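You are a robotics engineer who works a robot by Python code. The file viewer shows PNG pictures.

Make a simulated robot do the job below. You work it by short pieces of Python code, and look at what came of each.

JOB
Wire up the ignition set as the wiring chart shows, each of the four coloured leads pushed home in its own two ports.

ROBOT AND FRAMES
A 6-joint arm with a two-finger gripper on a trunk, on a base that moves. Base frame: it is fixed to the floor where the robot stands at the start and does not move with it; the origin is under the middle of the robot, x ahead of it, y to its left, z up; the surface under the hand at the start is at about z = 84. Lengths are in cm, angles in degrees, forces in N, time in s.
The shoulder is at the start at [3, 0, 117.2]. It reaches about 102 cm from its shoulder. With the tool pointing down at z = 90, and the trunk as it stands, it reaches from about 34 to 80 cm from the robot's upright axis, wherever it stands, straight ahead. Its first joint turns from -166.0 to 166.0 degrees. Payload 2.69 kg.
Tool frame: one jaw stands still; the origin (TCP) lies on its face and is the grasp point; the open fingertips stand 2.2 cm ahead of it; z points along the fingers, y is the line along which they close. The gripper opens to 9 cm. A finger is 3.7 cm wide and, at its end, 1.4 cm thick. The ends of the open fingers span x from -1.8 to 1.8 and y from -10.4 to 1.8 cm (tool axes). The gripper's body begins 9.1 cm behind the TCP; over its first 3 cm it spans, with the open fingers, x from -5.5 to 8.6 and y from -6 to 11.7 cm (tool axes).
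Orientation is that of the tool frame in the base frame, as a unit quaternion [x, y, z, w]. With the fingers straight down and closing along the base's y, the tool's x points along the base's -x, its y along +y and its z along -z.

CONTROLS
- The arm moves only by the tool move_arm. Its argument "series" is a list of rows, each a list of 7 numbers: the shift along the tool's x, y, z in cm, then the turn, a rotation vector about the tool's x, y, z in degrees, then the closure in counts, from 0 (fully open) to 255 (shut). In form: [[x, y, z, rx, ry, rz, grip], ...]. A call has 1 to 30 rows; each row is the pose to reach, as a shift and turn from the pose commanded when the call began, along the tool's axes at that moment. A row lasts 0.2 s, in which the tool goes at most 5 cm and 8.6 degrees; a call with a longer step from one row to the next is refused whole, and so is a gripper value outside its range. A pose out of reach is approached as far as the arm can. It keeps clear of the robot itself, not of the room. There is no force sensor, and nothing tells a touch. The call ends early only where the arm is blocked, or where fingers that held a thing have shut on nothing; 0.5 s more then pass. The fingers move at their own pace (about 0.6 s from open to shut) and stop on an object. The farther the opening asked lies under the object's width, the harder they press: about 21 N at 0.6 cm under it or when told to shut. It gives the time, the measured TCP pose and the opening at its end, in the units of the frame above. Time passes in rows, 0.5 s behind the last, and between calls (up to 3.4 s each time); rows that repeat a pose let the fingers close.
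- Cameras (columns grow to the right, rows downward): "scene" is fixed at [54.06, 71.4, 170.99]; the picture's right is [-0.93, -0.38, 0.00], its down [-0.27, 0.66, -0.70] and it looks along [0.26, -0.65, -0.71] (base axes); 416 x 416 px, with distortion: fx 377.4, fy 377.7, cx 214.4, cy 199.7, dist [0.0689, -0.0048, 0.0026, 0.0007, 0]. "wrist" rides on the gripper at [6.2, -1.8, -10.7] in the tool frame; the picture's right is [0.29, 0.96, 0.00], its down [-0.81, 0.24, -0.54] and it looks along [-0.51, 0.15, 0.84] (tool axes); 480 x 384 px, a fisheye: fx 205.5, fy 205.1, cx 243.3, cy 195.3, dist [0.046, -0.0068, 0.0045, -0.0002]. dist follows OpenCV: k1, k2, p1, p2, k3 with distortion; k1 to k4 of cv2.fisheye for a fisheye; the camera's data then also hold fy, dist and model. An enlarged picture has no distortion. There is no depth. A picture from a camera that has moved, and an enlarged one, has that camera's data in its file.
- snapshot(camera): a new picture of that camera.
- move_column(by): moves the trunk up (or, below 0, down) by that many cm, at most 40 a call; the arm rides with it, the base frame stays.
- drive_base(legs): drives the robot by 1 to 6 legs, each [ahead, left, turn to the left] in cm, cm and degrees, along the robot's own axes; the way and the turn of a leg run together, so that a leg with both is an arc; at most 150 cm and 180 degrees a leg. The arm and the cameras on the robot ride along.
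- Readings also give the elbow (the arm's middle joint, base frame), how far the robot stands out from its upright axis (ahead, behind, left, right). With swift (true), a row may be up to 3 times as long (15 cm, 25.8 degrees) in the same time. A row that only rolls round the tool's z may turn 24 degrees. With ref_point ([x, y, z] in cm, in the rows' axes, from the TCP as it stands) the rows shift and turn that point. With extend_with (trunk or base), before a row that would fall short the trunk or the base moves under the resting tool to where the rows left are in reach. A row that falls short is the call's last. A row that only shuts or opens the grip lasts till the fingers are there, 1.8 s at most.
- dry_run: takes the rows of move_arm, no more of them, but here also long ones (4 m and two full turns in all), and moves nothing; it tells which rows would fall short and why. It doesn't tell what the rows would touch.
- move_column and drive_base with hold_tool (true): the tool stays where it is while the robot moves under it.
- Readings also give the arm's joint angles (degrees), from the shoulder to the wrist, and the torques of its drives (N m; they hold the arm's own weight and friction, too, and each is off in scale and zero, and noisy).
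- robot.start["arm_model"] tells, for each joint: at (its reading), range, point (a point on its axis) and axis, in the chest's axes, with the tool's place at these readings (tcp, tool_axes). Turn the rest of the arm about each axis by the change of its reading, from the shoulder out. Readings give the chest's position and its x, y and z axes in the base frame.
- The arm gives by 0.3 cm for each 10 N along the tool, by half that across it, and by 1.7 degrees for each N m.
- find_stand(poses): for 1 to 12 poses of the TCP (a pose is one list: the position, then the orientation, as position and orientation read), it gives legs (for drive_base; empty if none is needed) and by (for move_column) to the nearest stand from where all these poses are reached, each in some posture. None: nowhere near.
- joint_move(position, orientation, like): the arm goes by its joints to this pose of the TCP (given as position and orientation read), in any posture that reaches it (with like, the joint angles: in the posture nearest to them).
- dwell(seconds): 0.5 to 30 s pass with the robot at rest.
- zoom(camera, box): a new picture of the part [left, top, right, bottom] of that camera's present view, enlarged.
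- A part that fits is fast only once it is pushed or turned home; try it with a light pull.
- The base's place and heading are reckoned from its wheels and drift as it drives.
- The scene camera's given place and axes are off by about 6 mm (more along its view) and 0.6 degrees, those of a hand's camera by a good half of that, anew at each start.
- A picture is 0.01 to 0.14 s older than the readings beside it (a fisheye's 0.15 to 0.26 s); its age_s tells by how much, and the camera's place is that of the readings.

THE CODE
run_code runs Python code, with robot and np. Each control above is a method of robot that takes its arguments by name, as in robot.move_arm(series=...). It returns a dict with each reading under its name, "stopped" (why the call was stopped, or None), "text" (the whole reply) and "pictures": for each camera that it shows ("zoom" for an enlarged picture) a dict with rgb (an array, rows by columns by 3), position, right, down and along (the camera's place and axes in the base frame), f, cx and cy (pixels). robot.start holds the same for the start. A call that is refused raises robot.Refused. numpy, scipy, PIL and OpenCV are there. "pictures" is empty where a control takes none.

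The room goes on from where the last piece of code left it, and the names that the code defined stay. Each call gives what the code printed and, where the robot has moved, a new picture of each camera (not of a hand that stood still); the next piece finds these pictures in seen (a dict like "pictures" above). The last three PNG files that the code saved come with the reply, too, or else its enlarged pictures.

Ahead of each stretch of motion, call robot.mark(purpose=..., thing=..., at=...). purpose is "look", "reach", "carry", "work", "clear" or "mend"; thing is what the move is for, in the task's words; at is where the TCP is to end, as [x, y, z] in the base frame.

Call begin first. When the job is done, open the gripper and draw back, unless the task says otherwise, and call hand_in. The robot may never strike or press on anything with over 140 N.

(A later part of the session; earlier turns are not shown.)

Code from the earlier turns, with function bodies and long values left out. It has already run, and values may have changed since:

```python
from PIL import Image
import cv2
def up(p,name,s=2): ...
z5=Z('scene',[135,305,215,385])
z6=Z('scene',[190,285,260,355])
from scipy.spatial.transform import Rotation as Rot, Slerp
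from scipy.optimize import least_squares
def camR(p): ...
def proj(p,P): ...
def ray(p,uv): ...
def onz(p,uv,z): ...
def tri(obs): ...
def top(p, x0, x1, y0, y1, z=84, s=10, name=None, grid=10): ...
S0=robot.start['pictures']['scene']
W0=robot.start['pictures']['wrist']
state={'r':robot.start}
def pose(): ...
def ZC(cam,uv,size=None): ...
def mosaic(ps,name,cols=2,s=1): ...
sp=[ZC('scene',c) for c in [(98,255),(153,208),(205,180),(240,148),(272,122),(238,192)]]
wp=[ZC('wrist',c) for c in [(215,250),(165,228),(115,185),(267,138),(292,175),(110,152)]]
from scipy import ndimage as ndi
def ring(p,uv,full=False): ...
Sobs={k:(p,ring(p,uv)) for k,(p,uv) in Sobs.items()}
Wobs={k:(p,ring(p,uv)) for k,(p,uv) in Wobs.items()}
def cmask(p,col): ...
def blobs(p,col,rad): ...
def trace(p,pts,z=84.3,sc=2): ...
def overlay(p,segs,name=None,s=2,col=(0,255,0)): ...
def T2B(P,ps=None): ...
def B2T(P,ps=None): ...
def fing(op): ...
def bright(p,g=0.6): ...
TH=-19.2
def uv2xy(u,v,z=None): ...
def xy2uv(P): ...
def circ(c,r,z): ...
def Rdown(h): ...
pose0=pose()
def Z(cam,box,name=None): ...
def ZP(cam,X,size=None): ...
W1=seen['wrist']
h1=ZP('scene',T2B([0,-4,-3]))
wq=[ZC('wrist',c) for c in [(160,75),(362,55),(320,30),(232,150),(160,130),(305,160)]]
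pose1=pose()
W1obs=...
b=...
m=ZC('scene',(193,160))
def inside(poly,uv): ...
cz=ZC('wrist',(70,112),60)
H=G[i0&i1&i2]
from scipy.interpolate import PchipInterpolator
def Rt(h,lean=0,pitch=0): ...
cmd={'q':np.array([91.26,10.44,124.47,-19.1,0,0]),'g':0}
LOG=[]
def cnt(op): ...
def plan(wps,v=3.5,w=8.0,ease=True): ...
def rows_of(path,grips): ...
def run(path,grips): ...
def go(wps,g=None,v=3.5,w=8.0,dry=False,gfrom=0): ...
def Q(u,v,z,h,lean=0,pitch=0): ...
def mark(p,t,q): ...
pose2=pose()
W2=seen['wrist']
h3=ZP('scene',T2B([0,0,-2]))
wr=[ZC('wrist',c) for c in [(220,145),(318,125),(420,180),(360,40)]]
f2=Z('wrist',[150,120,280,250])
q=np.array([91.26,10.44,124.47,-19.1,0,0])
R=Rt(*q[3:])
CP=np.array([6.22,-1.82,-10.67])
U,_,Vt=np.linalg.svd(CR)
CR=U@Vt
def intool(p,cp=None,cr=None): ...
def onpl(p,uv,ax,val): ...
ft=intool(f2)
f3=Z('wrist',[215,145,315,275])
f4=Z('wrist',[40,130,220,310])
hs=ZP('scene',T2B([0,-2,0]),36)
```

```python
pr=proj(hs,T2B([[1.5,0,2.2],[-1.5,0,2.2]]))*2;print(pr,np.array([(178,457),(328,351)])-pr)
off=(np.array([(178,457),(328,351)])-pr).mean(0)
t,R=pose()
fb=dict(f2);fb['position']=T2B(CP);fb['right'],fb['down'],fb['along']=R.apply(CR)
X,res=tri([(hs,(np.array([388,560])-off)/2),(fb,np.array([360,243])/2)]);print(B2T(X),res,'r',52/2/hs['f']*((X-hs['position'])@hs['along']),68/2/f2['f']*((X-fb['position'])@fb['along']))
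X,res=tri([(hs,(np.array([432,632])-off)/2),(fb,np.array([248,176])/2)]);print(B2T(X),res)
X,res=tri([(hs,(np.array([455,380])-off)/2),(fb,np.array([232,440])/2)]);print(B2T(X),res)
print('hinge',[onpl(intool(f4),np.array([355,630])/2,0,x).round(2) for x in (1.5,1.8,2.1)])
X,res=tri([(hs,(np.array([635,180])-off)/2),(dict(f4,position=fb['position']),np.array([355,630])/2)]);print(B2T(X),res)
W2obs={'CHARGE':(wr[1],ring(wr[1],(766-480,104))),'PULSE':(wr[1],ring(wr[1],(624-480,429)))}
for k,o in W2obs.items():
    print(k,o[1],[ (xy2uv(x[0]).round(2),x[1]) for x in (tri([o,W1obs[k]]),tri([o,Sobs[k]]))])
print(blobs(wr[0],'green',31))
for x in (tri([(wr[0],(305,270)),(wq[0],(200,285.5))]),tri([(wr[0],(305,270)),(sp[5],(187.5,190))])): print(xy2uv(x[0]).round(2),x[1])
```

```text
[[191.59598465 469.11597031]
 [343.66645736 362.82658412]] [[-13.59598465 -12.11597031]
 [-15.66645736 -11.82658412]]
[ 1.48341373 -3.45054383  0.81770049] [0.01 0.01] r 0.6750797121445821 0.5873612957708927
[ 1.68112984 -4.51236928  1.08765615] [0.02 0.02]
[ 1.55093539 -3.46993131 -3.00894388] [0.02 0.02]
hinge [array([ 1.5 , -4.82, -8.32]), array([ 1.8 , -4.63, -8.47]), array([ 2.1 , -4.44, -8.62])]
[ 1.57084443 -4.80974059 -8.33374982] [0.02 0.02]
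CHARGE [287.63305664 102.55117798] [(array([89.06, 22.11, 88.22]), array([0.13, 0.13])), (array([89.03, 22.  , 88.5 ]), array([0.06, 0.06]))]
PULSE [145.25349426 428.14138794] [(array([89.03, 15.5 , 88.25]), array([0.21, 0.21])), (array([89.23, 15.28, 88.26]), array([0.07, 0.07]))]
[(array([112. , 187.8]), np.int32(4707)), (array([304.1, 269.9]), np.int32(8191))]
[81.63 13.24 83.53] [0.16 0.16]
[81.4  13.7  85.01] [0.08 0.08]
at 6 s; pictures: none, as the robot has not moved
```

```python
def crop(p,l,t,r,b,s=4,g=0.6):
    im=Image.fromarray(bright(p,g)['rgb'][t:b,l:r]).resize(((r-l)*s,(b-t)*s),Image.BICUBIC);im=np.array(im)
    for x in range((l//20+1)*20,r,20):
        X=int((x-l+.5)*s);cv2.line(im,(X,0),(X,8),(255,255,0),1);cv2.putText(im,str(x),(X-12,20),0,0.4,(255,255,0),1)
    for y in range((t//20+1)*20,b,20):
        Y=int((y-t+.5)*s);cv2.line(im,(0,Y),(8,Y),(255,255,0),1);cv2.putText(im,str(y),(10,Y+4),0,0.4,(255,255,0),1)
    return im
mosaic([crop(h1,190,60,390,260),crop(wp[5],90,120,290,400,3)],'a.png')
f5=ZC('wrist',(190,178));up(bright(f5),'b.png')
f6=ZC('wrist',(245,190));f7=ZC('wrist',(245,240));mosaic([bright(f6),bright(f7)],'c.png',s=2)
```

```text
at 6 s; pictures: a.png, b.png, c.png
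```

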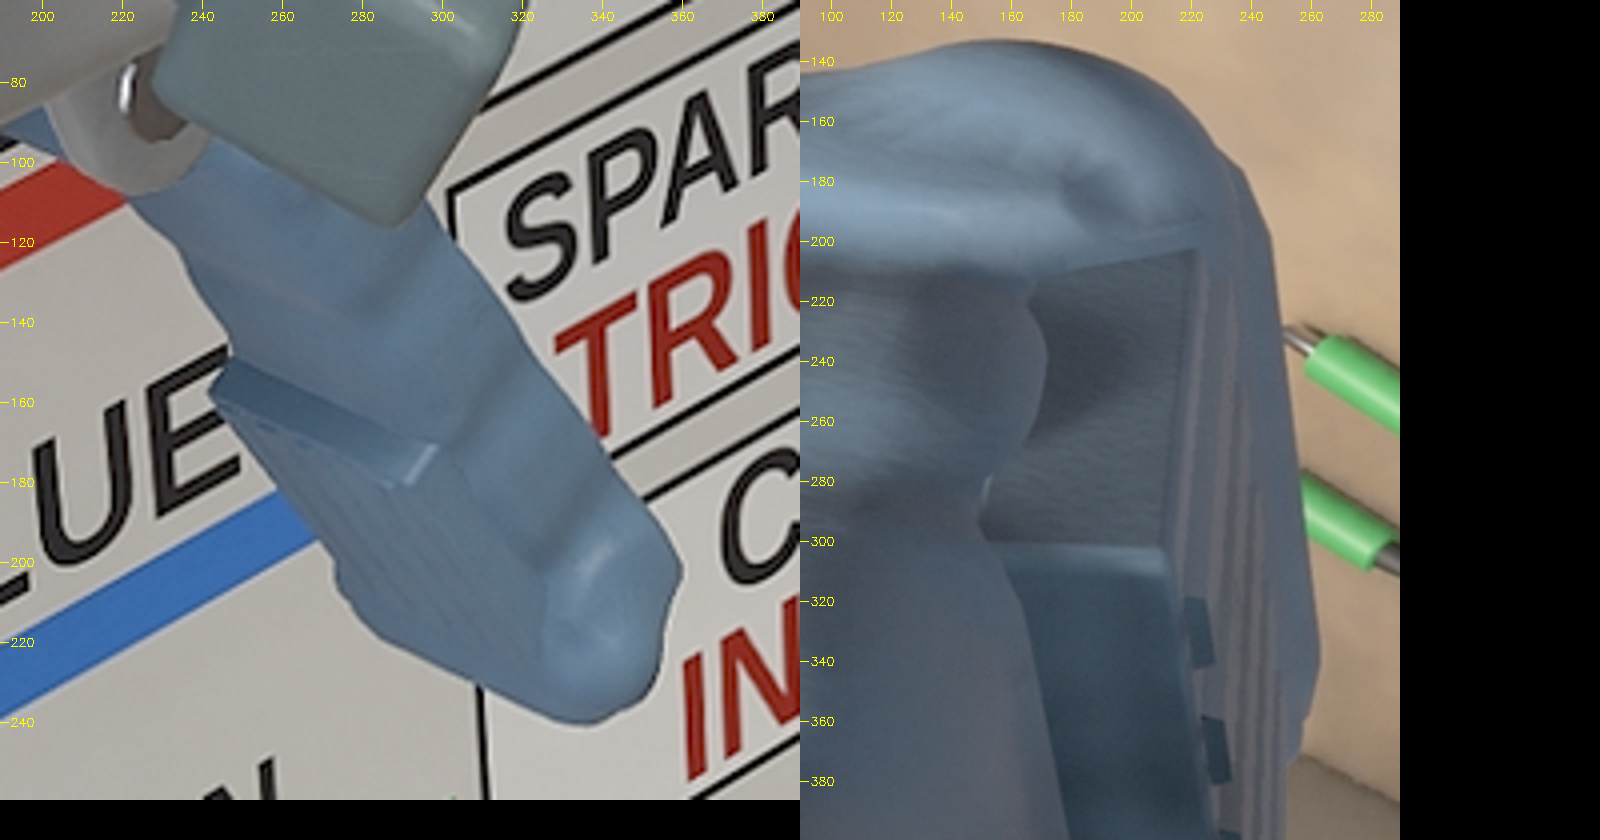

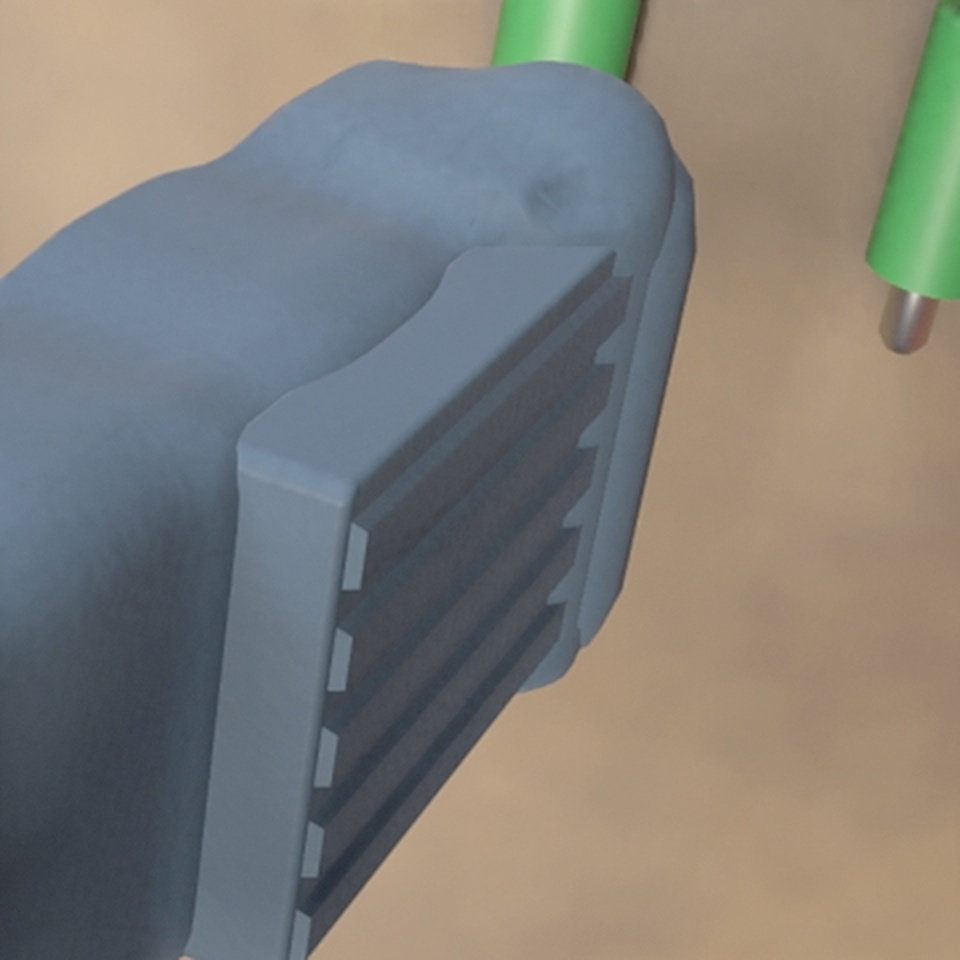

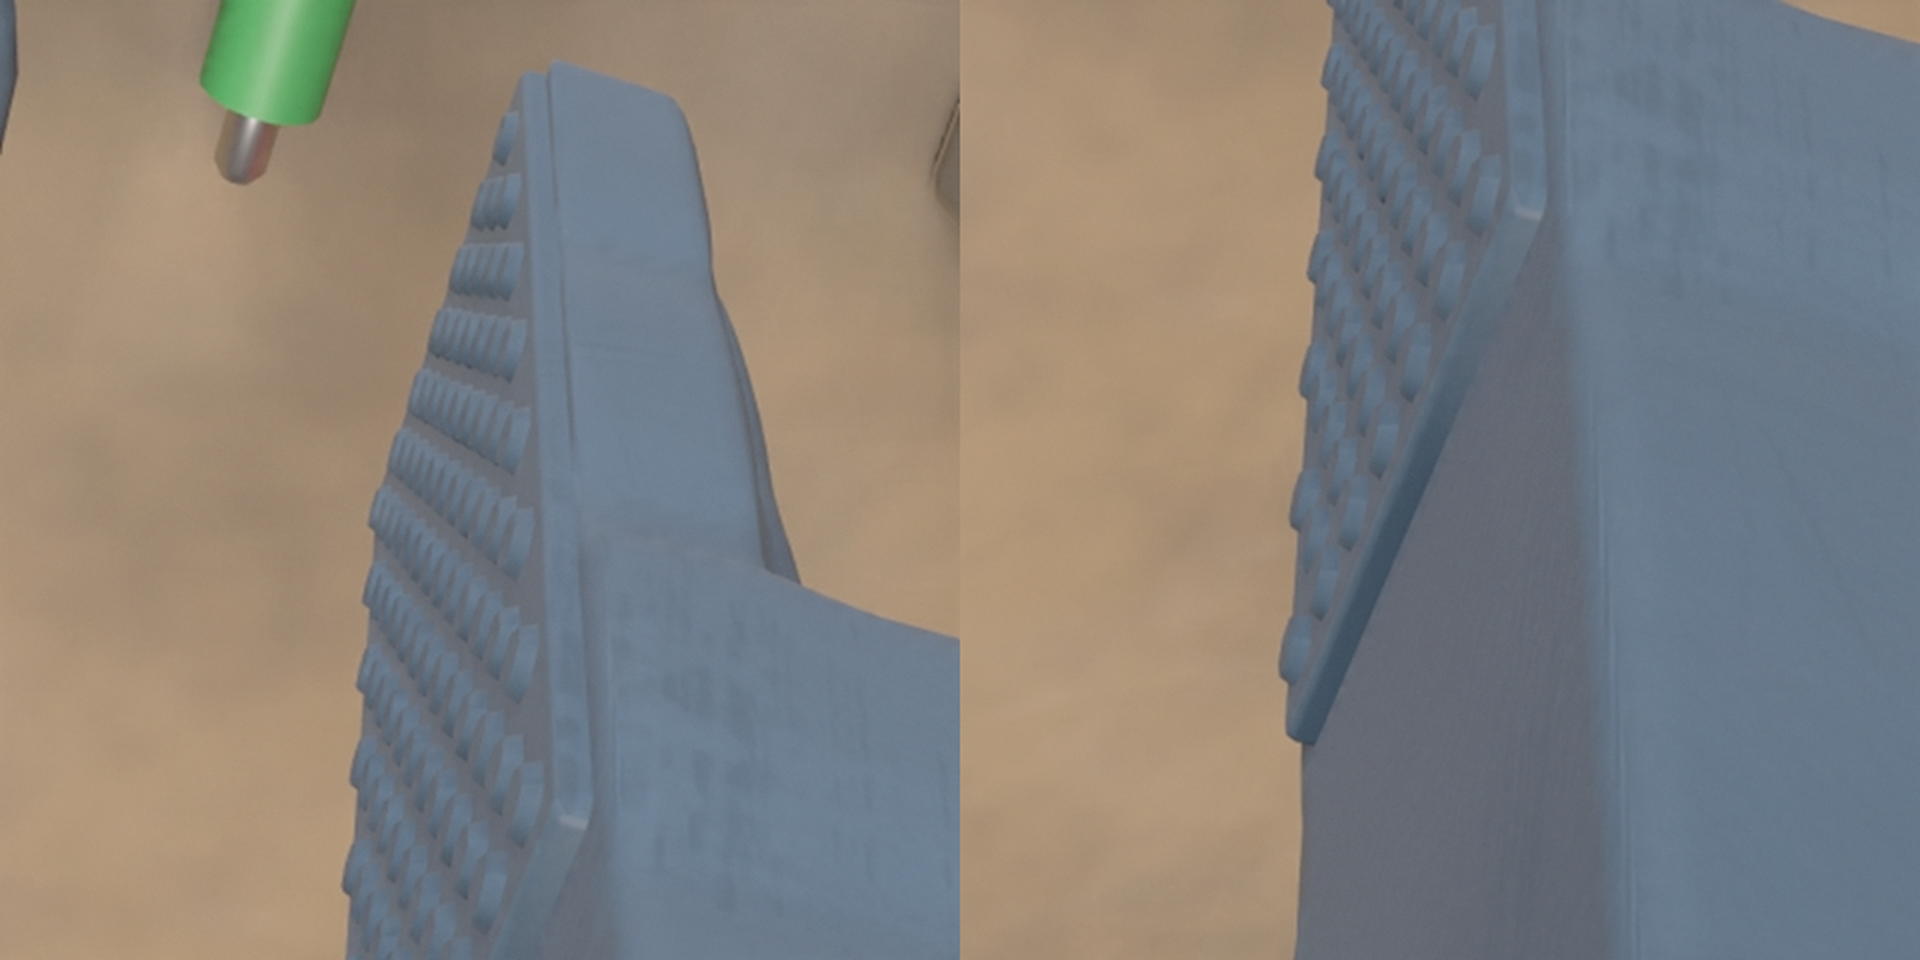

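```python
def symm(pa,a,pb,b,x0=0):
    pa,pb=intool(pa),intool(pb);a=np.array(a)/2-.25;b=np.array(b)/2-.25
    f=lambda v:np.r_[proj(pa,[x0+v[0],v[1],v[2]])[0]-a,proj(pb,[x0-v[0],v[1],v[2]])[0]-b]
    s=least_squares(f,[1.5,0,0]);return s.x.round(2),s.fun.round(1)
for x0 in (-0.15,0,0.15):
    print('x0',x0)
    print(' fixed top',symm(f6,(556,820),f7,(1287-960,737),x0))
    print(' fixed tip',symm(f6,(524,73),f6,(374,520),x0))
    print(' mov top',symm(f2,(232,445),f2,(190,742),x0))
    print(' ridge end',symm(f5,(629,280),f5,(556,645),x0))
    print(' lip',symm(f5,(696,248),f5,(622,590),x0),symm(f5,(675,152),f5,(583,648),x0))
    print(' bulge',symm(f5,(570,62),f5,(490,695),x0))
# open state from scene h1
pr=proj(h1,T2B([[1.5,0,2.2]],pose1))*2;print(pr)
off1=(np.array([331,782])-pr[0])/2
t,R=pose1
wb=dict(wp[5]);wb['position']=T2B(CP,pose1);wb['right'],wb['down'],wb['along']=R.apply(CR)
for nme,a,b_ in [('pad top corner',(291,181),(211,305)),('dimple',(333,220),(187,188))]:
    X,res=tri([(h1,np.array(a)-off1),(wb,b_)]);print(nme,B2T(X,pose1).round(2),res)
```

```text
x0 -0.15
 fixed top (array([ 1.49, -0.03, -4.25]), array([-1.9, -0.8,  2.3,  0.9]))
 fixed tip (array([1.58, 0.  , 2.42]), array([-0.4, -0.1,  0.5,  0.2]))
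 mov top (array([ 1.35, -3.59, -2.45]), array([-0.6, -0.1,  0.7,  0.1]))
 ridge end (array([ 1.21, -2.97,  0.71]), array([-0.3, -0.1,  0.3,  0.1]))
 lip (array([ 1.18, -2.71,  1.45]), array([-0.3, -0.1,  0.4,  0.1])) (array([ 1.69, -2.91,  1.48]), array([ 2. ,  0.4, -2.2, -0.5]))
 bulge (array([ 2.1 , -3.47,  1.3 ]), array([ 7. ,  1.2, -8.2, -1.4]))
x0 0
 fixed top (array([ 1.46, -0.07, -4.41]), array([-1.9, -0.8,  2.3,  0.9]))
 fixed tip (array([ 1.54, -0.04,  2.11]), array([-0.4, -0.1,  0.5,  0.2]))
 mov top (array([ 1.32, -3.55, -2.65]), array([-0.6, -0.1,  0.7,  0.1]))
 ridge end (array([ 1.18, -2.94,  0.44]), array([-0.3, -0.1,  0.3,  0.1]))
 lip (array([ 1.15, -2.69,  1.16]), array([-0.3, -0.1,  0.4,  0.1])) (array([ 1.65, -2.88,  1.19]), array([ 2. ,  0.4, -2.2, -0.5]))
 bulge (array([ 2.05, -3.43,  1.01]), array([ 7. ,  1.2, -8.2, -1.4]))
x0 0.15
 fixed top (array([ 1.42, -0.11, -4.56]), array([-1.9, -0.8,  2.3,  0.9]))
 fixed tip (array([ 1.5 , -0.08,  1.8 ]), array([-0.4, -0.1,  0.5,  0.2]))
 mov top (array([ 1.29, -3.51, -2.84]), array([-0.6, -0.1,  0.7,  0.1]))
 ridge end (array([ 1.15, -2.91,  0.18]), array([-0.3, -0.1,  0.3,  0.1]))
 lip (array([ 1.12, -2.67,  0.88]), array([-0.3, -0.1,  0.4,  0.1])) (array([ 1.61, -2.85,  0.9 ]), array([ 2. ,  0.4, -2.2, -0.5]))
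 bulge (array([ 2.  , -3.4 ,  0.73]), array([ 7. ,  1.2, -8.2, -1.4]))
[[344.85125751 773.72372729]]
pad top corner [ 1.5  -7.27 -3.3 ] [0.08 0.08]
dimple [ 1.64 -9.19 -0.85] [0.05 0.05]
at 6 s; pictures: none, as the robot has not moved
```

```python
from scipy.spatial import ConvexHull
PL={'L':2.8,'r':0.675}
def axis(h,p=0): h,p=np.radians(h),np.radians(p);return np.array([np.cos(h)*np.cos(p),np.sin(h)*np.cos(p),np.sin(p)])
def circle3(c,a,r,n=48):
    e1=np.cross(a,[0,0,1.]) if abs(a[2])<.9 else np.cross(a,[1.,0,0]);e1/=np.linalg.norm(e1);e2=np.cross(a,e1);t=np.linspace(0,2*np.pi,n,endpoint=False)
    return c+r*(np.outer(np.cos(t),e1)+np.outer(np.sin(t),e2))
def hull(p,c,a,s0,s1,r0,r1):
    uv=proj(p,np.r_[circle3(c+a*s0,a,r0),circle3(c+a*s1,a,r1)]);h=ConvexHull(uv);return uv[h.vertices],h.equations
def sdist(eq,pts): return (pts@eq[:,:2].T+eq[:,2]).max(1)
def chroma(p,col):
    a=p['rgb'].astype(float);r,g,b=a[...,0],a[...,1],a[...,2]
    return {'green':g-(r+b)/2,'blue':b-r,'red':r-g,'yellow':(r+g)/2-1.4*b}[col]
def edgepts(p,col,c,a,L,r,rng):
    V,eq=hull(p,c,a,-L/2,L/2,r,r);V=np.r_[V,V[:1]]
    s=np.r_[0,np.cumsum(np.linalg.norm(np.diff(V,axis=0),axis=1))];ss=np.linspace(0,s[-1],120,endpoint=False)
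    P=np.stack([np.interp(ss,s,V[:,0]),np.interp(ss,s,V[:,1])],1)
    N=eq[(P@eq[:,:2].T+eq[:,2]).argmax(1),:2]
    d=np.arange(-rng,rng+.01,.1);Qq=P[:,None]+N[:,None]*d[None,:,None]
    im=ndi.gaussian_filter(p['rgb'].astype(float),(.7,.7,0));mk=ndi.gaussian_filter(cmask(p,col),.7)
    S=lambda I,X:ndi.map_coordinates(I,[X[...,1],X[...,0]],order=1,mode='nearest')
    mv=S(mk,Qq);out=[]
    for i in range(len(P)):
        j=np.where((mv[i,:-1]>0)&(mv[i,1:]<=0))[0]
        if not len(j): continue
        j=j[np.argmin(abs(d[j]))];x=Qq[i,j]
        if not(4<x[0]<im.shape[1]-5 and 4<x[1]<im.shape[0]-5): continue
        e=np.arange(-3,3.01,.1);X=x+N[i]*e[:,None];v=np.stack([S(im[...,k],X) for k in range(3)],1)
        dv=v[0]-v[-1];f=(v-v[-1])@dv/(dv@dv+1e-9);k=np.where((f[:-1]>.5)&(f[1:]<=.5))[0]
        if len(k): out.append(X[k[np.argmin(abs(e[k]))]]+N[i]*.05)
    out=np.array(out)
    keep=(sdist(hull(p,c,a,-L/2,-L/2-.85,.45,.3)[1],out)>2)&(sdist(hull(p,c,a,L/2,L/2+1,.28,.28)[1],out)>2)
    return out[keep]
def fitplug(p,col,c,h,pit=0,mode='free',wp_=3.0,rngs=(14,6,3,3),show=None):
    # mode free: position, heading, pitch (prior); mode size: z fixed, L and r free
    c=np.array(c,float);x=np.r_[c,h,pit,PL['L'],PL['r']];x0=x.copy()
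    W=np.array([0,0,0,0,wp_,1e3,1e3]) if mode=='free' else np.array([0,0,1e3,0,1e2,0,0]) if mode=='size' else np.array([0,0,1e3,0,1e2,1e3,1e3])
    for rng in rngs:
        pts=edgepts(p,col,x[:3],axis(x[3],x[4]),x[5],x[6],rng)
        f=lambda v:np.r_[sdist(hull(p,v[:3],axis(v[3],v[4]),-v[5]/2,v[5]/2,v[6],v[6])[1],pts),(v-x0)*(W+1e-3)]
        def g(v):
            e=f(v);n=len(pts);s=max(.5,rng/6);e[:n]=np.sign(e[:n])*s*np.sqrt(np.log1p((e[:n]/s)**2));return e
        x=least_squares(g,x,x_scale=[.1,.1,.1,2,2,.1,.1],diff_step=1e-6).x
    e=f(x)[:len(pts)]
    if show is not None:
        im=bright(p,.7)['rgb'].copy();V,_=hull(p,x[:3],axis(x[3],x[4]),-x[5]/2,x[5]/2,x[6],x[6])
        cv2.polylines(im,[(V*16).astype(np.int32)],True,(255,255,255),1,cv2.LINE_AA,4)
        for q in pts: im[int(round(q[1])),int(round(q[0]))]=(255,0,255)
        show.append(im)
    return x,np.median(abs(e)),len(pts)
sh=[]
PV=[('g1',sp[5],'green',(188,189),-112),('g2',sp[5],'green',(242,225),-114),('b2',z6,'blue',(331,202),170),('b1',z6,'blue',(279,277),170),('r2',z5,'red',(368,234),135),('r1',z5,'red',(284,268),135),('y1',z5,'yellow',(86,138),46),('y2',z5,'yellow',(116,215),46),
('g1',wr[0],'green',(304,270),-112),('g1',wq[0],'green',(200,285),-112),('g2',wq[0],'green',(205,205),-114),('y1',wq[2],'yellow',(1275-960,438),46),('y2',wq[2],'yellow',(1324-960,387),46),('r2',wq[2],'red',(1341-960,167),135),('r1',wq[2],'red',(1367-960,228),135),
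('b2',wp[3],'blue',(192,242),170),('b1',wp[3],'blue',(262,285),170),('r2',wp[4],'red',(210,208),135),('r1',wp[4],'red',(237,272),135),('g2',wp[2],'green',(236,74),-114)]
PF=[]
for k,p,col,uv,h in PV:
    x,e,n=fitplug(p,col,onz(p,uv,84.85),h,mode='size',show=sh,rngs=(8,4,3));PF.append(x);print(k,p['cam'],x.round(3),round(e,2),n)
    c=proj(p,x[:3])[0].astype(int);im=np.pad(sh[-1],((100,100),(100,100),(0,0)));sh[-1]=im[c[1]:c[1]+200,c[0]:c[0]+200]
mosaic(sh,'a.png',cols=5,s=1.5)
```

```text
g1 scene [  81.555  -13.77    84.85  -113.439   -0.       2.828    0.634] 0.15 89
g2 scene [  77.903  -12.192   84.85  -113.122   -0.       2.775    0.648] 0.21 90
b2 scene [ 63.517  27.719  84.85  166.739   0.      2.619   0.605] 0.05 92
b1 scene [ 64.371  31.504  84.85  167.341   0.      2.641   0.606] 0.05 93
r2 scene [ 77.251  30.411  84.85  134.21    0.     24.817   0.602] 0.09 19
r1 scene [ 72.357  41.054  84.85  134.455   0.      2.722   0.599] 0.05 93
y1 scene [83.336 38.927 84.85  47.864 -0.     2.726  0.599] 0.05 92
y2 scene [80.377 41.625 84.85  47.787  0.     2.719  0.6  ] 0.05 92
g1 wrist [  81.336  -13.88    84.85  -114.201   -0.       2.713    0.61 ] 0.05 95
g1 wrist [  81.566  -13.401   84.85  -114.585   -0.       2.67     0.623] 0.14 92
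g2 wrist [  77.944  -11.792   84.85  -114.55    -0.       2.653    0.639] 0.11 91
y1 wrist [83.38  39.508 84.85  47.751 -0.     2.633  0.577] 0.05 79
y2 wrist [80.433 42.244 84.85  47.704 -0.     2.603  0.577] 0.05 80
r2 wrist [ 69.557  38.884  84.85  134.047  -0.      2.742   0.59 ] 0.05 95
r1 wrist [ 72.369  41.61   84.85  134.306  -0.      2.754   0.592] 0.05 93
b2 wrist [ 63.239  27.737  84.85  166.139  -0.      2.608   0.587] 0.06 92
b1 wrist [ 64.584  31.427  84.85  166.592  -0.      3.476   0.583] 0.08 36
r2 wrist [ 69.469  38.314  84.85  133.33   -0.      2.739   0.601] 0.05 92
r1 wrist [ 72.33   41.026  84.85  133.477  -0.      2.761   0.602] 0.05 93
g2 wrist [  77.082  -12.498   84.85  -114.831   -0.       2.623    0.66 ] 0.05 94
at 6 s; pictures: a.png
```

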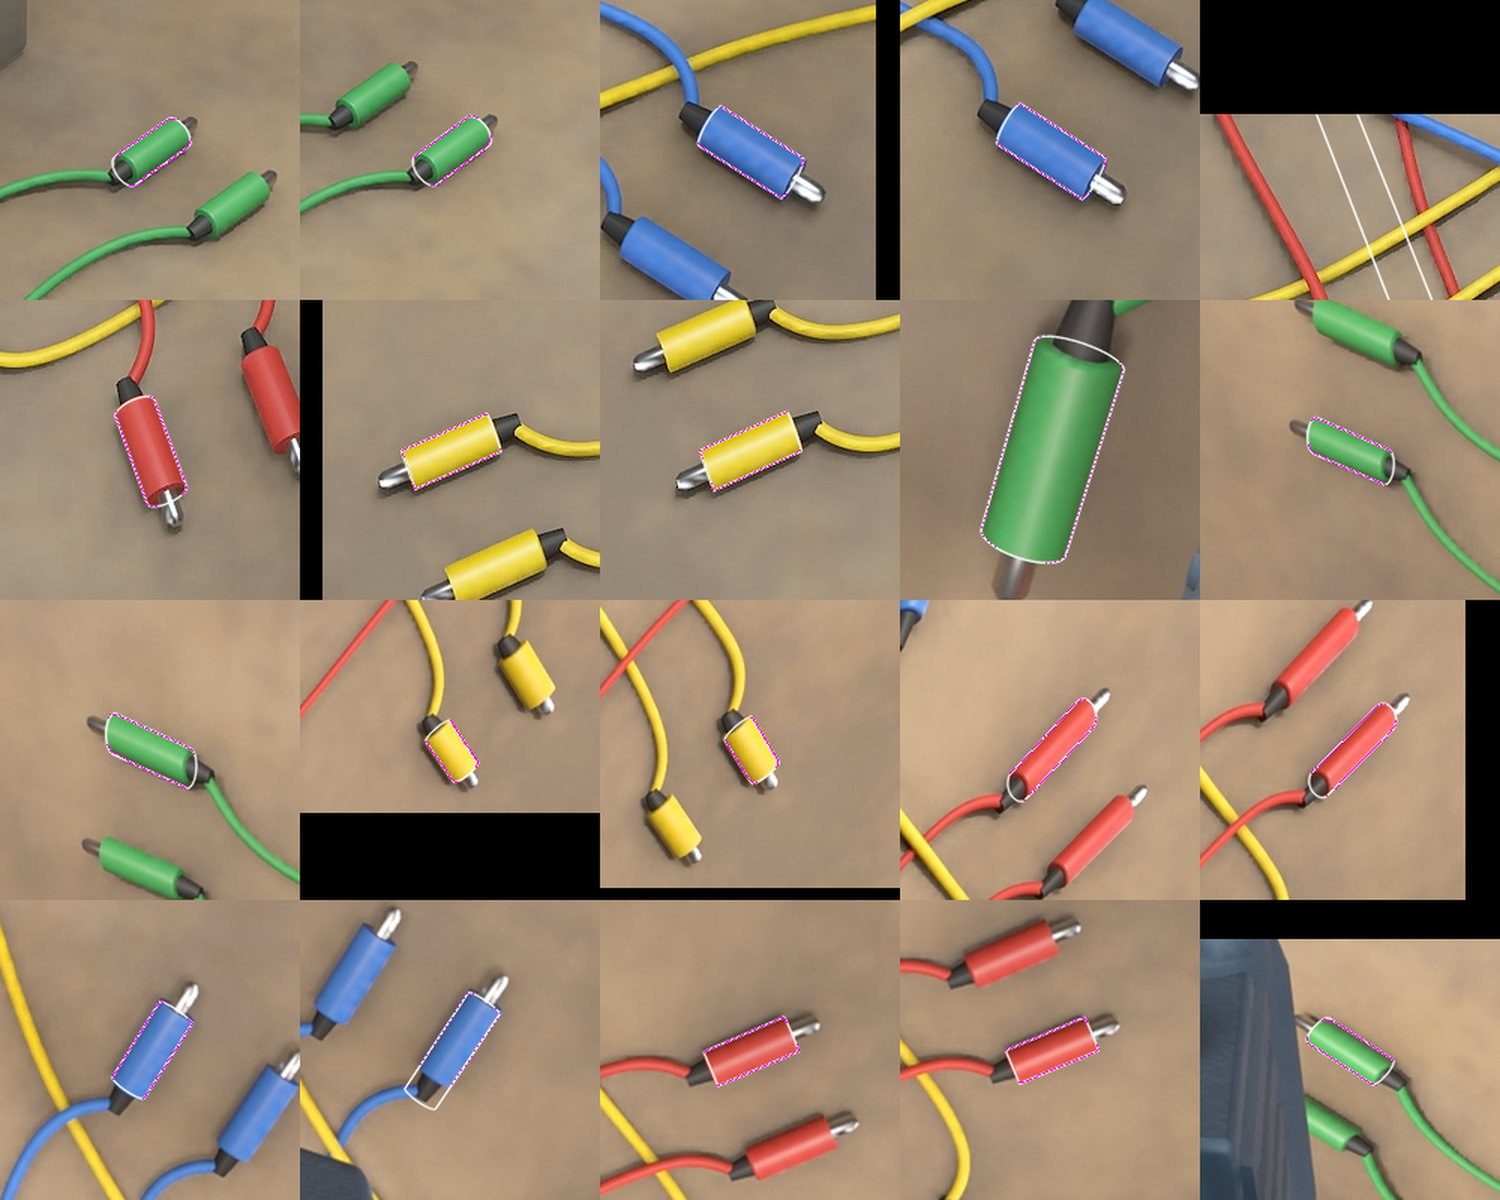

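```python
PL.update(L=2.68,r=0.605)
def cam2tool(w):
    R=Rot.from_matrix(camR(w).T@CR);return np.array(w['position'])-R.apply(CP),R
def meanpose(lst): return np.mean([l[0] for l in lst],0),Rot.concatenate([l[1] for l in lst]).mean()
def qpose(q): return q[:3].copy(),Rt(*q[3:])
VIEW={0:meanpose([pose0,cam2tool(W0)]),1:meanpose([pose1,cam2tool(W1)]),2:meanpose([pose2,cam2tool(W2),qpose(cmd['q'])])}
OBS=[] # (name, view or 'S', pic, uv, sigma px)
def lite(p): return {k:v for k,v in p.items() if k in('f','cx','cy')}
for k,(p,uv) in Sobs.items(): OBS.append((k,'S',lite(p),uv,.5))
for k,(p,uv) in Wobs.items(): OBS.append((k,0,lite(p),uv,.6))
for k,(p,uv) in W1obs.items(): OBS.append((k,1,lite(p),np.array(uv)-.3,1.2))
OBS.append(('INPUT',1,lite(cz),np.array((730/2,479/2))-.3,1.5));OBS.append(('OUTPUT',1,lite(cz),np.array((127/2,294/2))-.3,1.5))
for k,(p,uv) in W2obs.items(): OBS.append((k,2,lite(p),uv+(np.array([-1.5,1.5]) if k=='CHARGE' else np.array([-1,1])),1.2))
for i,((k,p,col,uv,h),x) in enumerate(zip(PV,PF)):
    if i in(4,16): continue
    v='S' if i<8 else 2 if i==8 else 1 if i<15 else 0
    OBS.append((k,v,lite(p),proj(p,x[:3])[0],.8))
OBS+= [('nut','S',lite(m),np.array([406,246])/2-.25,.8),('nut',1,lite(wq[4]),np.array([97,359.]),1.2),('nut',2,lite(wr[2]),np.array([220,751-480.]),2)]
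# scene views of the fixed jaw's tip corners: (view, pic, tool point, uv)
FOBS=[(2,lite(hs),[1.55,0.05,2.2],np.array([178,457])/2,2),(2,lite(hs),[-1.55,0.05,2.2],np.array([328,351])/2,2),(1,lite(h1),[1.55,0.05,2.2],np.array([331,782])/2,2)]
TOBS=[(lite(f6),[1.55,0.05,2.17],np.array([524,73])/2,4),(lite(f6),[-1.55,0.05,2.17],np.array([376,520])/2,5)]
CAL={'s':np.zeros(6),'w':np.zeros(6),'f':np.zeros(2)};PTS={};VFIT={}
def scam(p,s=None,fs=None):
    s=CAL['s'] if s is None else s;fs=CAL['f'][0] if fs is None else fs
    q=dict(p);q['position']=S0['position']+s[:3];q['right'],q['down'],q['along']=Rot.from_rotvec(s[3:],degrees=True).apply(camR(S0));q['f']=p['f']*(1+fs/100)
    if 'fy' in p:q['fy']=p['fy']*(1+fs/100)
    return q
def wcam(p,ps,w=None,fs=None):
    w=CAL['w'] if w is None else w;fs=CAL['f'][1] if fs is None else fs;t,R=ps
    q=dict(p);q['position']=t+R.apply(CP+w[:3]);q['right'],q['down'],q['along']=(R*Rot.from_rotvec(w[3:],degrees=True)).apply(CR);q['f']=p['f']*(1+fs/100)
    if 'fy' in p:q['fy']=p['fy']*(1+fs/100)
    return q
ID=(np.zeros(3),Rot.identity())
PORTS=list(Sobs)
def BA(verbose=True):
    names=sorted({o[0] for o in OBS});vs=list(VIEW)
    for k in names:
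        if k not in PTS:
            o=[o for o in OBS if o[0]==k][0];PTS[k]=onz(scam(o[2]) if o[1]=='S' else wcam(o[2],VIEW[o[1]]),o[3],88.5 if k in PORTS else 99 if k=='nut' else 84.9)
    x0=np.r_[CAL['s'],CAL['w'],CAL['f'],84.9,np.zeros(6*len(vs)),np.concatenate([PTS[k] for k in names])]
    def unpack(x):
        dv=x[15:15+6*len(vs)].reshape(-1,6);P=dict(zip(names,x[15+6*len(vs):].reshape(-1,3)))
        V={v:(VIEW[v][0]+d[:3],Rot.from_rotvec(d[3:],degrees=True)*VIEW[v][1]) for v,d in zip(vs,dv)}
        return dv,P,V
    def f(x):
        dv,P,V=unpack(x);u={'f':1}
        C={v:wcam(u,V[v],x[6:12],x[13]) for v in vs};C['S']=scam(u,x[:6],x[12]);C['T']=wcam(u,ID,x[6:12],x[13])
        C={k:(c['position'],camR(c),c['f']) for k,c in C.items()}
        def pj(v,p,X):
            o,M,fs=C[v];c=M@(X-o);return np.array([p['f']*fs*c[0]/c[2]+p['cx'],p['f']*fs*c[1]/c[2]+p['cy']])
        e=[(pj(v,p,P[k])-uv)/s for k,v,p,uv,s in OBS]
        e+=[(pj('S',p,T2B(X,V[v]))-uv)/s for v,p,X,uv,s in FOBS]
        e+=[(pj('T',p,np.array(X))-uv)/s for p,X,uv,s in TOBS]
        e+=[x[:3]/1.2,x[3:6]/.8,x[6:9]/.3,x[9:12]/.35,x[12:14]/.3]
        for v,d in zip(vs,dv): e.append(d/([1,1,.12,.15,.15,1] if v==0 else [.1,.1,.1,.15,.15,.15]))
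        e.append([(P[k][2]-x[14])/.03 for k in names if k not in PORTS and k!='nut'])
        return np.concatenate(e)
    s=least_squares(f,x0,loss='soft_l1',f_scale=2,max_nfev=15);x=s.x;dv,P,V=unpack(x)
    sd=np.sqrt(np.diag(np.linalg.inv(s.jac.T@s.jac)))
    CAL.update(s=x[:6],w=x[6:12],f=x[12:14],zp=x[14]);PTS.update(P);VFIT.update(V)
    print('scene',x[:6].round(2),'wrist',x[6:12].round(2),sd[6:12].round(2),'f',x[12:14].round(2),'zp',x[14].round(2),sd[14].round(2),'rms',np.sqrt(np.mean(s.fun**2)).round(2))
    if verbose:
        print(dv.round(2))
        for k in names: print(k,xy2uv(P[k]).round(2))
        for i,o in enumerate(OBS+FOBS+TOBS):
            if abs(s.fun[2*i:2*i+2]).max()>2: print('out',i,o[0],o[1],s.fun[2*i:2*i+2].round(1))
np.set_printoptions(suppress=True,linewidth=160)
BA()
```

```text
scene [-0.34  0.31 -0.11 -0.11 -0.19 -0.05] wrist [ 0.02  0.12 -0.04  0.37  0.15 -0.08] [0.08 0.05 0.11 0.14 0.15 0.25] f [-0.05  0.17] zp 84.81 0.2 rms 0.45
[[ 0.38  0.32 -0.08  0.01  0.02  0.56]
 [ 0.06 -0.03 -0.04 -0.13  0.01 -0.03]
 [ 0.01 -0.03  0.11  0.03 -0.03  0.01]]
AC [88.83 63.35 88.57]
CHARGE [88.93 22.07 88.7 ]
DC [88.84 57.4  88.59]
INPUT [89.09 -1.16 88.57]
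OUTPUT [ 89.05 -17.85  88.72]
PLUS [88.92 40.54 88.57]
PULSE [88.98 15.5  88.65]
TRIGGER [ 89.18 -24.    88.58]
b1 [50.3  51.01 84.81]
b2 [50.73 47.17 84.81]
g1 [81.52 13.69 84.8 ]
g2 [77.54 14.   84.8 ]
nut [94.9  18.88 98.79]
r1 [54.73 62.66 84.8 ]
r2 [52.97 59.17 84.81]
y1 [65.81 64.25 84.81]
y2 [62.13 65.84 84.81]
at 6 s; pictures: none, as the robot has not moved
```

```python
HH=H[(H[:,2]<=-9.1)&((H[:,1]<=11.7)|(H[:,2]<-12.1))]
def graspq(c,h,lean,dz=0,front=2.2,gap=0.25,zt=None):
    zt=CAL['zp']-PL['r'] if zt is None else zt
    R=Rt(h,lean);zT=zt+2.2*np.cos(np.radians(lean))+0.03
    y=-(PL['r']+gap);ey,ez=R.apply([0,1,0]),R.apply([0,0,1]);z=(zt+PL['r']-zT-y*ey[2])/ez[2]
    t=np.r_[c[:2],zt+PL['r']]-R.apply([-(front-PL['L']/2),y,z]);t[2]+=dz
    return np.r_[t,h,lean,0]
def flyclear(q):
    P=T2B(HH,qpose(q));n=PTS['nut'];dr=np.hypot(*(P[:,:2]-n[:2]).T)-5.2;dz=P[:,2]-(n[2]-1.0)
    return np.min(np.where((dr<0)&(dz<0),np.maximum(dr,dz),np.hypot(np.maximum(dr,0),np.maximum(dz,0))))
for l in (-12,-14,-16): q=graspq(PTS['g1'],-114.2,l);print(l,q.round(2),flyclear(q),B2T(PTS['g1'],qpose(q)))
q=graspq(PTS['g1'],-114.2,-15,dz=1.8)
mark('reach','green lead',graspq(PTS['g1'],-114.2,-15))
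r=go([q],cnt(2.0),v=3)
```

```text
-12 [  82.33  -13.32   86.38 -114.2   -12.      0.  ] 0.19096577575006846 [-0.86       -0.85619424  1.43603675]
-14 [  82.29  -13.3    86.37 -114.2   -14.      0.  ] 0.5300492836598905 [-0.86       -0.85638959  1.39979507]
-16 [  82.25  -13.28   86.35 -114.2   -16.      0.  ] 0.9329375899938348 [-0.86       -0.85658325  1.36218198]
t 7.6 cmd [  82.27  -13.29   88.16 -114.2   -15.      0.  ] err [-0.38 -0.03  0.26] [ 0.18 -0.1  -0.34] open 1.97 j [4.2, 41.4, 0.0, 117.3, -3.1, 6.3, 93.7]
at 8 s; pictures: scene, wrist
```

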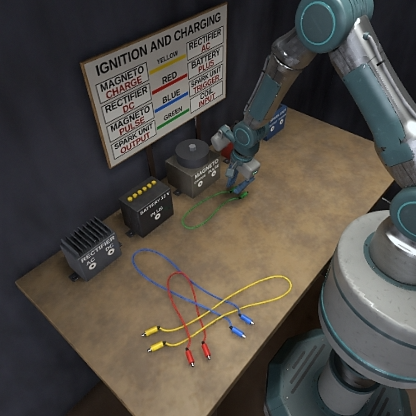

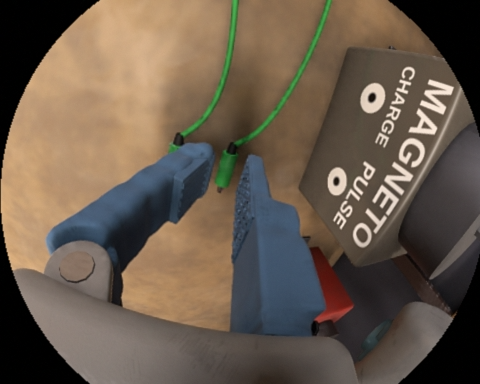

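```python
def cmdoff():
    d=[np.r_[m[0]-q[:3],(m[1]*Rt(*q[3:]).inv()).as_rotvec(degrees=True)] for q,r,w in LOG[-12:] for m in [meanpose([(np.array(r['position']),Rot.from_quat(r['orientation'])),cam2tool(w)])]]
    return np.array(d)
def nowpose():
    o=np.median(cmdoff(),0);t,R=qpose(cmd['q'])
    return meanpose([pose(),cam2tool(LOG[-1][2]),(t+o[:3],Rot.from_rotvec(o[3:],degrees=True)*R)])
for q_,r_,w_ in LOG: print((np.array(r_['position'])-q_[:3]).round(2),(cam2tool(w_)[0]-q_[:3]).round(2))
WI={k:v for k,v in W0.items() if k!='rgb'}
def ZW(X,ps,size=None): return wcam(ZC('wrist',proj(wcam(WI,ps),X)[0],size),ps)
def ZS(X,size=None): return scam(ZC('scene',proj(scam(S0),X)[0],size))
NRM=axis(TH);RR={'R':1.08}
def fitring(p,X,size=False):
    e,pts=ring(p,proj(p,X)[0],True)
    def f(v):
        c=v[:3];d=np.array([ray(p,x) for x in pts]);o=p['position'];P=o+d*(((c-o)@NRM)/(d@NRM))[:,None]
        return np.r_[(np.linalg.norm(P-c,axis=1)-v[3])*50,((c-X)@NRM*100 if size else (v[3]-RR['R'])*1e3)]
    s=least_squares(f,np.r_[X,RR['R']],loss='soft_l1');return s.x,np.std(s.fun)
VIEW[3]=ps=nowpose()
sh=[];p=ZW(PTS['g1'],ps);x,e,n=fitplug(p,'green',PTS['g1'],-114.2,mode='size',show=sh);print(x.round(3),PTS['g1'])
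OBS.append(('g1',3,lite(p),proj(p,x[:3])[0],1.0))
for k in('CHARGE','PULSE'):
    p=ZW(PTS[k],ps);x,e=fitring(p,PTS[k],True);print(k,xy2uv(x[:3]),x[3],e);OBS.append((k,3,lite(p),proj(p,x[:3])[0],1.0));sh.append(p['rgb'])
    p=wcam(wr[1],VFIT[2]);x,e=fitring(p,PTS[k],True);print(k,xy2uv(x[:3]),x[3],e)
    OBS[:]=[o for o in OBS if (o[0],o[1])!=(k,2)];OBS.append((k,2,lite(p),proj(p,x[:3])[0],.8))
for k in PORTS: print(k,fitring(scam(Sobs[k][0]),PTS[k],True))
h4=ZS(T2B([0,3,-4],ps));sh.append(bright(h4)['rgb']);mosaic(sh,'a.png')
h5=ZS(T2B([0,-1,1],ps),36);overlay(bright(h5),[T2B([[1.55,.05,2.2]],ps),T2B([[-1.55,.05,2.2]],ps)],'b.png')
BA()
```

```text
[-0.18 -0.06  0.1 ] [-0.22 -0.05  0.12]
[-0.38 -0.03  0.26] [-0.51 -0.08  0.11]
[  81.491  -13.625   84.801 -113.983    0.       2.6      0.58 ] [ 81.48546586 -13.87917377  84.80103401]
CHARGE [88.92801017 21.93694987 88.13363157] 1.0390806223694624 0.10225546918188
CHARGE [88.9280061  22.06473366 88.68462009] 1.0505980971873412 0.13467735605244163
PULSE [88.98051912 15.43677794 88.08170944] 1.0415978548502045 0.10860188711281404
PULSE [88.9805135  15.4988637  88.62967269] 1.0525290393466773 0.14871767977116568
AC (array([104.71488573,  30.6013345 ,  88.56318938,   1.05381757]), np.float64(0.13476195730034085))
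DC (array([102.76539191,  24.9768461 ,  88.58365668,   1.04809401]), np.float64(0.19349878971987694))
PLUS (array([97.30112963,  9.0160614 , 88.53347767,  1.04903396]), np.float64(0.2638101942990346))
CHARGE (array([91.23414638, -8.41872471, 88.67555926,  1.04898304]), np.float64(0.2545246825859111))
PULSE (array([ 89.12388697, -14.63823116,  88.64369613,   1.04965686]), np.float64(0.26718156714340047))
INPUT (array([ 83.75071205, -30.40957414,  88.55657904,   1.05282406]), np.float64(0.3555317924034476))
OUTPUT (array([ 78.21686342, -46.1684544 ,  88.70157654,   1.0576579 ]), np.float64(0.36378724883738117))
TRIGGER (array([ 76.31449818, -52.01439733,  88.56663705,   1.05564399]), np.float64(0.4197913109735712))
scene [-0.39  0.31 -0.1  -0.09 -0.21 -0.05] wrist [ 0.05  0.1  -0.13  0.36  0.13 -0.22] [0.08 0.05 0.11 0.14 0.15 0.25] f [-0.05  0.3 ] zp 84.8 0.19 rms 0.63
[[ 0.27  0.27 -0.12  0.06 -0.03  0.42]
 [ 0.04 -0.06 -0.06 -0.11  0.01 -0.16]
 [ 0.03 -0.1   0.01  0.03 -0.02 -0.04]
 [-0.04  0.04  0.51 -0.   -0.03  0.02]]
AC [88.81 63.36 88.57]
CHARGE [88.96 22.01 88.6 ]
DC [88.83 57.4  88.58]
INPUT [89.07 -1.17 88.55]
OUTPUT [ 89.03 -17.85  88.7 ]
PLUS [88.93 40.53 88.53]
PULSE [89.   15.45 88.58]
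TRIGGER [ 89.15 -24.01  88.56]
b1 [50.27 51.03 84.8 ]
b2 [50.69 47.18 84.81]
g1 [81.53 13.66 84.79]
g2 [77.52 13.99 84.79]
nut [94.9  18.86 98.78]
r1 [54.69 62.67 84.8 ]
r2 [52.92 59.18 84.8 ]
y1 [65.79 64.27 84.81]
y2 [62.1  65.85 84.81]
at 8 s; pictures: a.png, b.png
```

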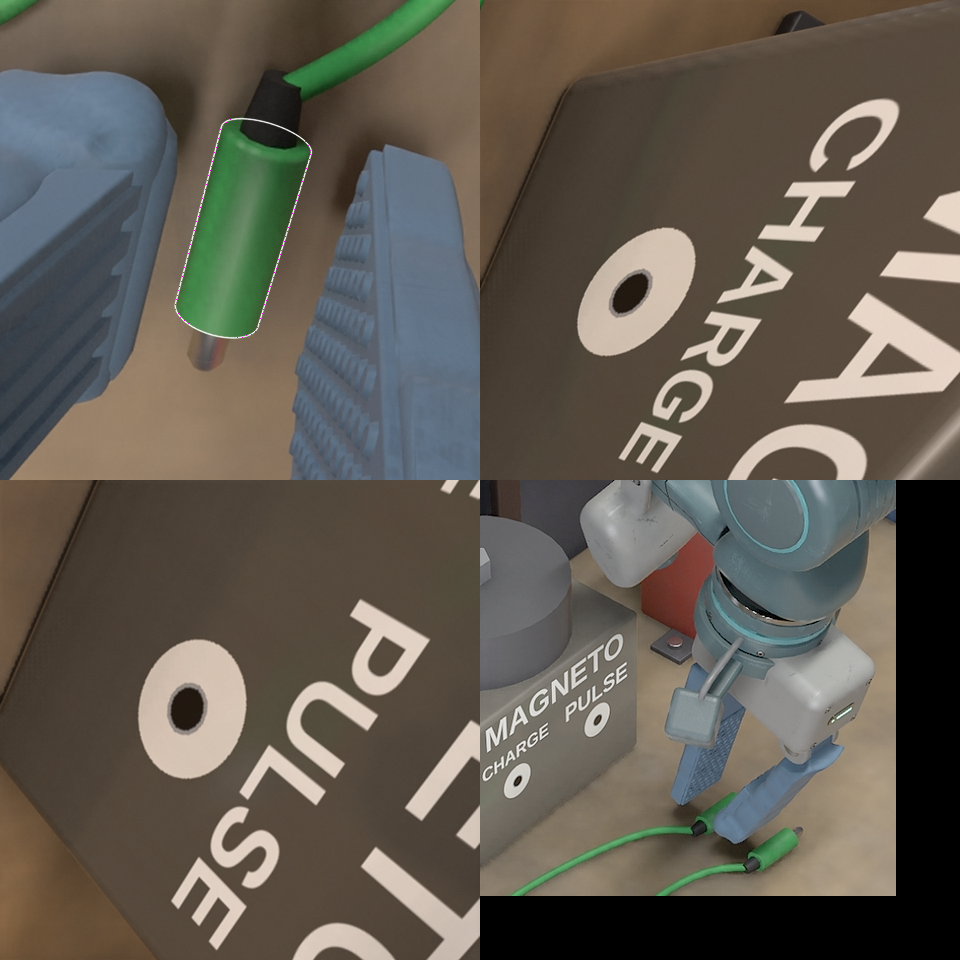

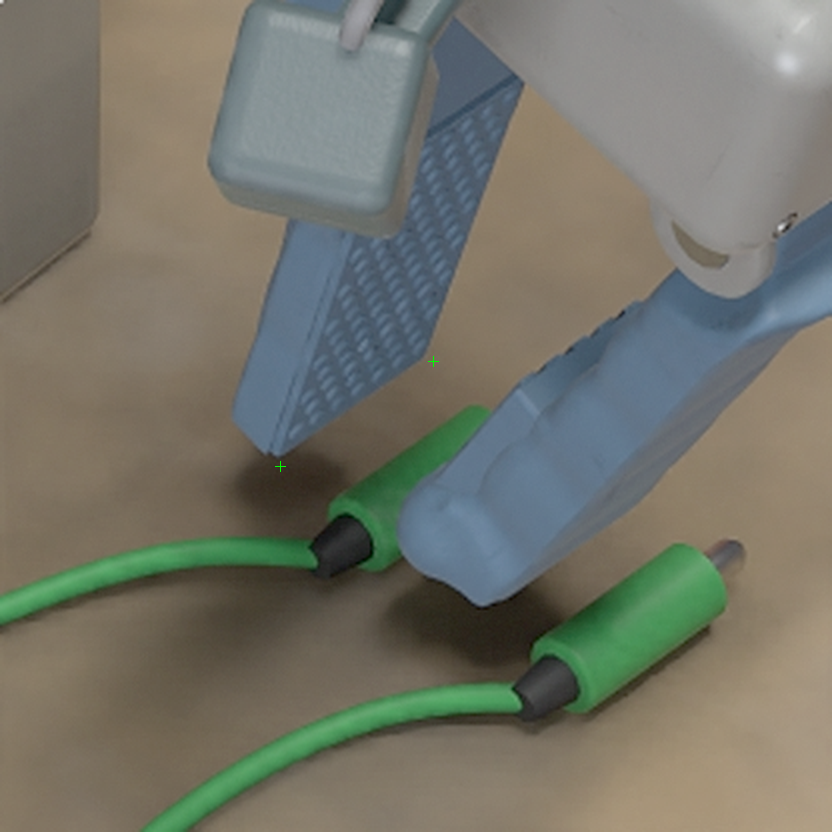

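```python
print(state['r']['text'])
r=robot.dwell(seconds=0.5);print(r['text'])
w=robot.snapshot(camera='wrist')['pictures']['wrist'];print(cam2tool(w)[0],w['age_s'])
ps=VFIT[3]
p=ZW(PTS['g1'],ps);x,e,n=fitplug(p,'green',PTS['g1'],-114.2,mode='size');print(x.round(3),PTS['g1'])
for k in('CHARGE','PULSE'):
    p=ZW(PTS[k],ps);x,e=fitring(p,PTS[k],True);print(k,xy2uv(x[:3]),x[3],e,xy2uv(PTS[k]))
```

```text
clock: 7.6
position: [81.89, -13.32, 88.42]
orientation: [0.831, 0.541, 0.069, 0.109]
opening: 1.97
joint angles: [4.2, 41.4, 0.0, 117.3, -3.1, 6.3, 93.7]
joint torques: [2.33, -22.93, 1.58, -5.01, 0.38, -0.51, 0.04]
elbow: [60.4, -3.85, 144.88]
joints allow a turn about the tool's z of: [80.0, -270.0]
trunk travel left (down, up): [-24.1, 29.9]
robot x, y, heading: [29.62, 8.59, -19.2]
stands out: [65.9, 27.0, 27.0, 27.0]
chest position: [30.23, 8.68, 117.11]
chest axes: [[0.9454, -0.3259, -0.0034], [0.3259, 0.9454, 0.0002], [0.0031, -0.0013, 1.0]]
clock: 8.1
position: [81.91, -13.33, 88.43]
orientation: [0.83, 0.542, 0.07, 0.11]
opening: 1.97
joint angles: [4.2, 41.5, 0.0, 117.3, -3.2, 6.2, 93.8]
joint torques: [2.42, -24.15, 1.86, -4.95, 0.45, -0.36, 0.0]
elbow: [60.4, -3.85, 144.88]
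trunk travel left (down, up): [-24.1, 29.9]
robot x, y, heading: [29.61, 8.59, -19.2]
stands out: [65.9, 27.0, 27.0, 27.0]
chest position: [30.21, 8.69, 117.11]
chest axes: [[0.9454, -0.3259, -0.0032], [0.3259, 0.9454, 0.0002], [0.003, -0.0012, 1.0]]
[ 81.76696612 -13.37695342  88.27687766] 0.246
[  81.393  -14.104   84.789 -113.765    0.       2.811    0.625] [ 81.48786299 -13.9176483   84.78934912]
CHARGE [88.96352902 22.05333456 88.9363166 ] 1.0658916728546166 0.11556350506521533 [88.96353966 22.00934821 88.59928805]
PULSE [89.00240102 15.41209639 88.90976238] 1.0642132058250686 0.11804489732150358 [89.00241206 15.4454604  88.5752614 ]
at 8 s; pictures: scene, wrist, 070_zoom.png, 071_zoom.png, 072_zoom.png
```

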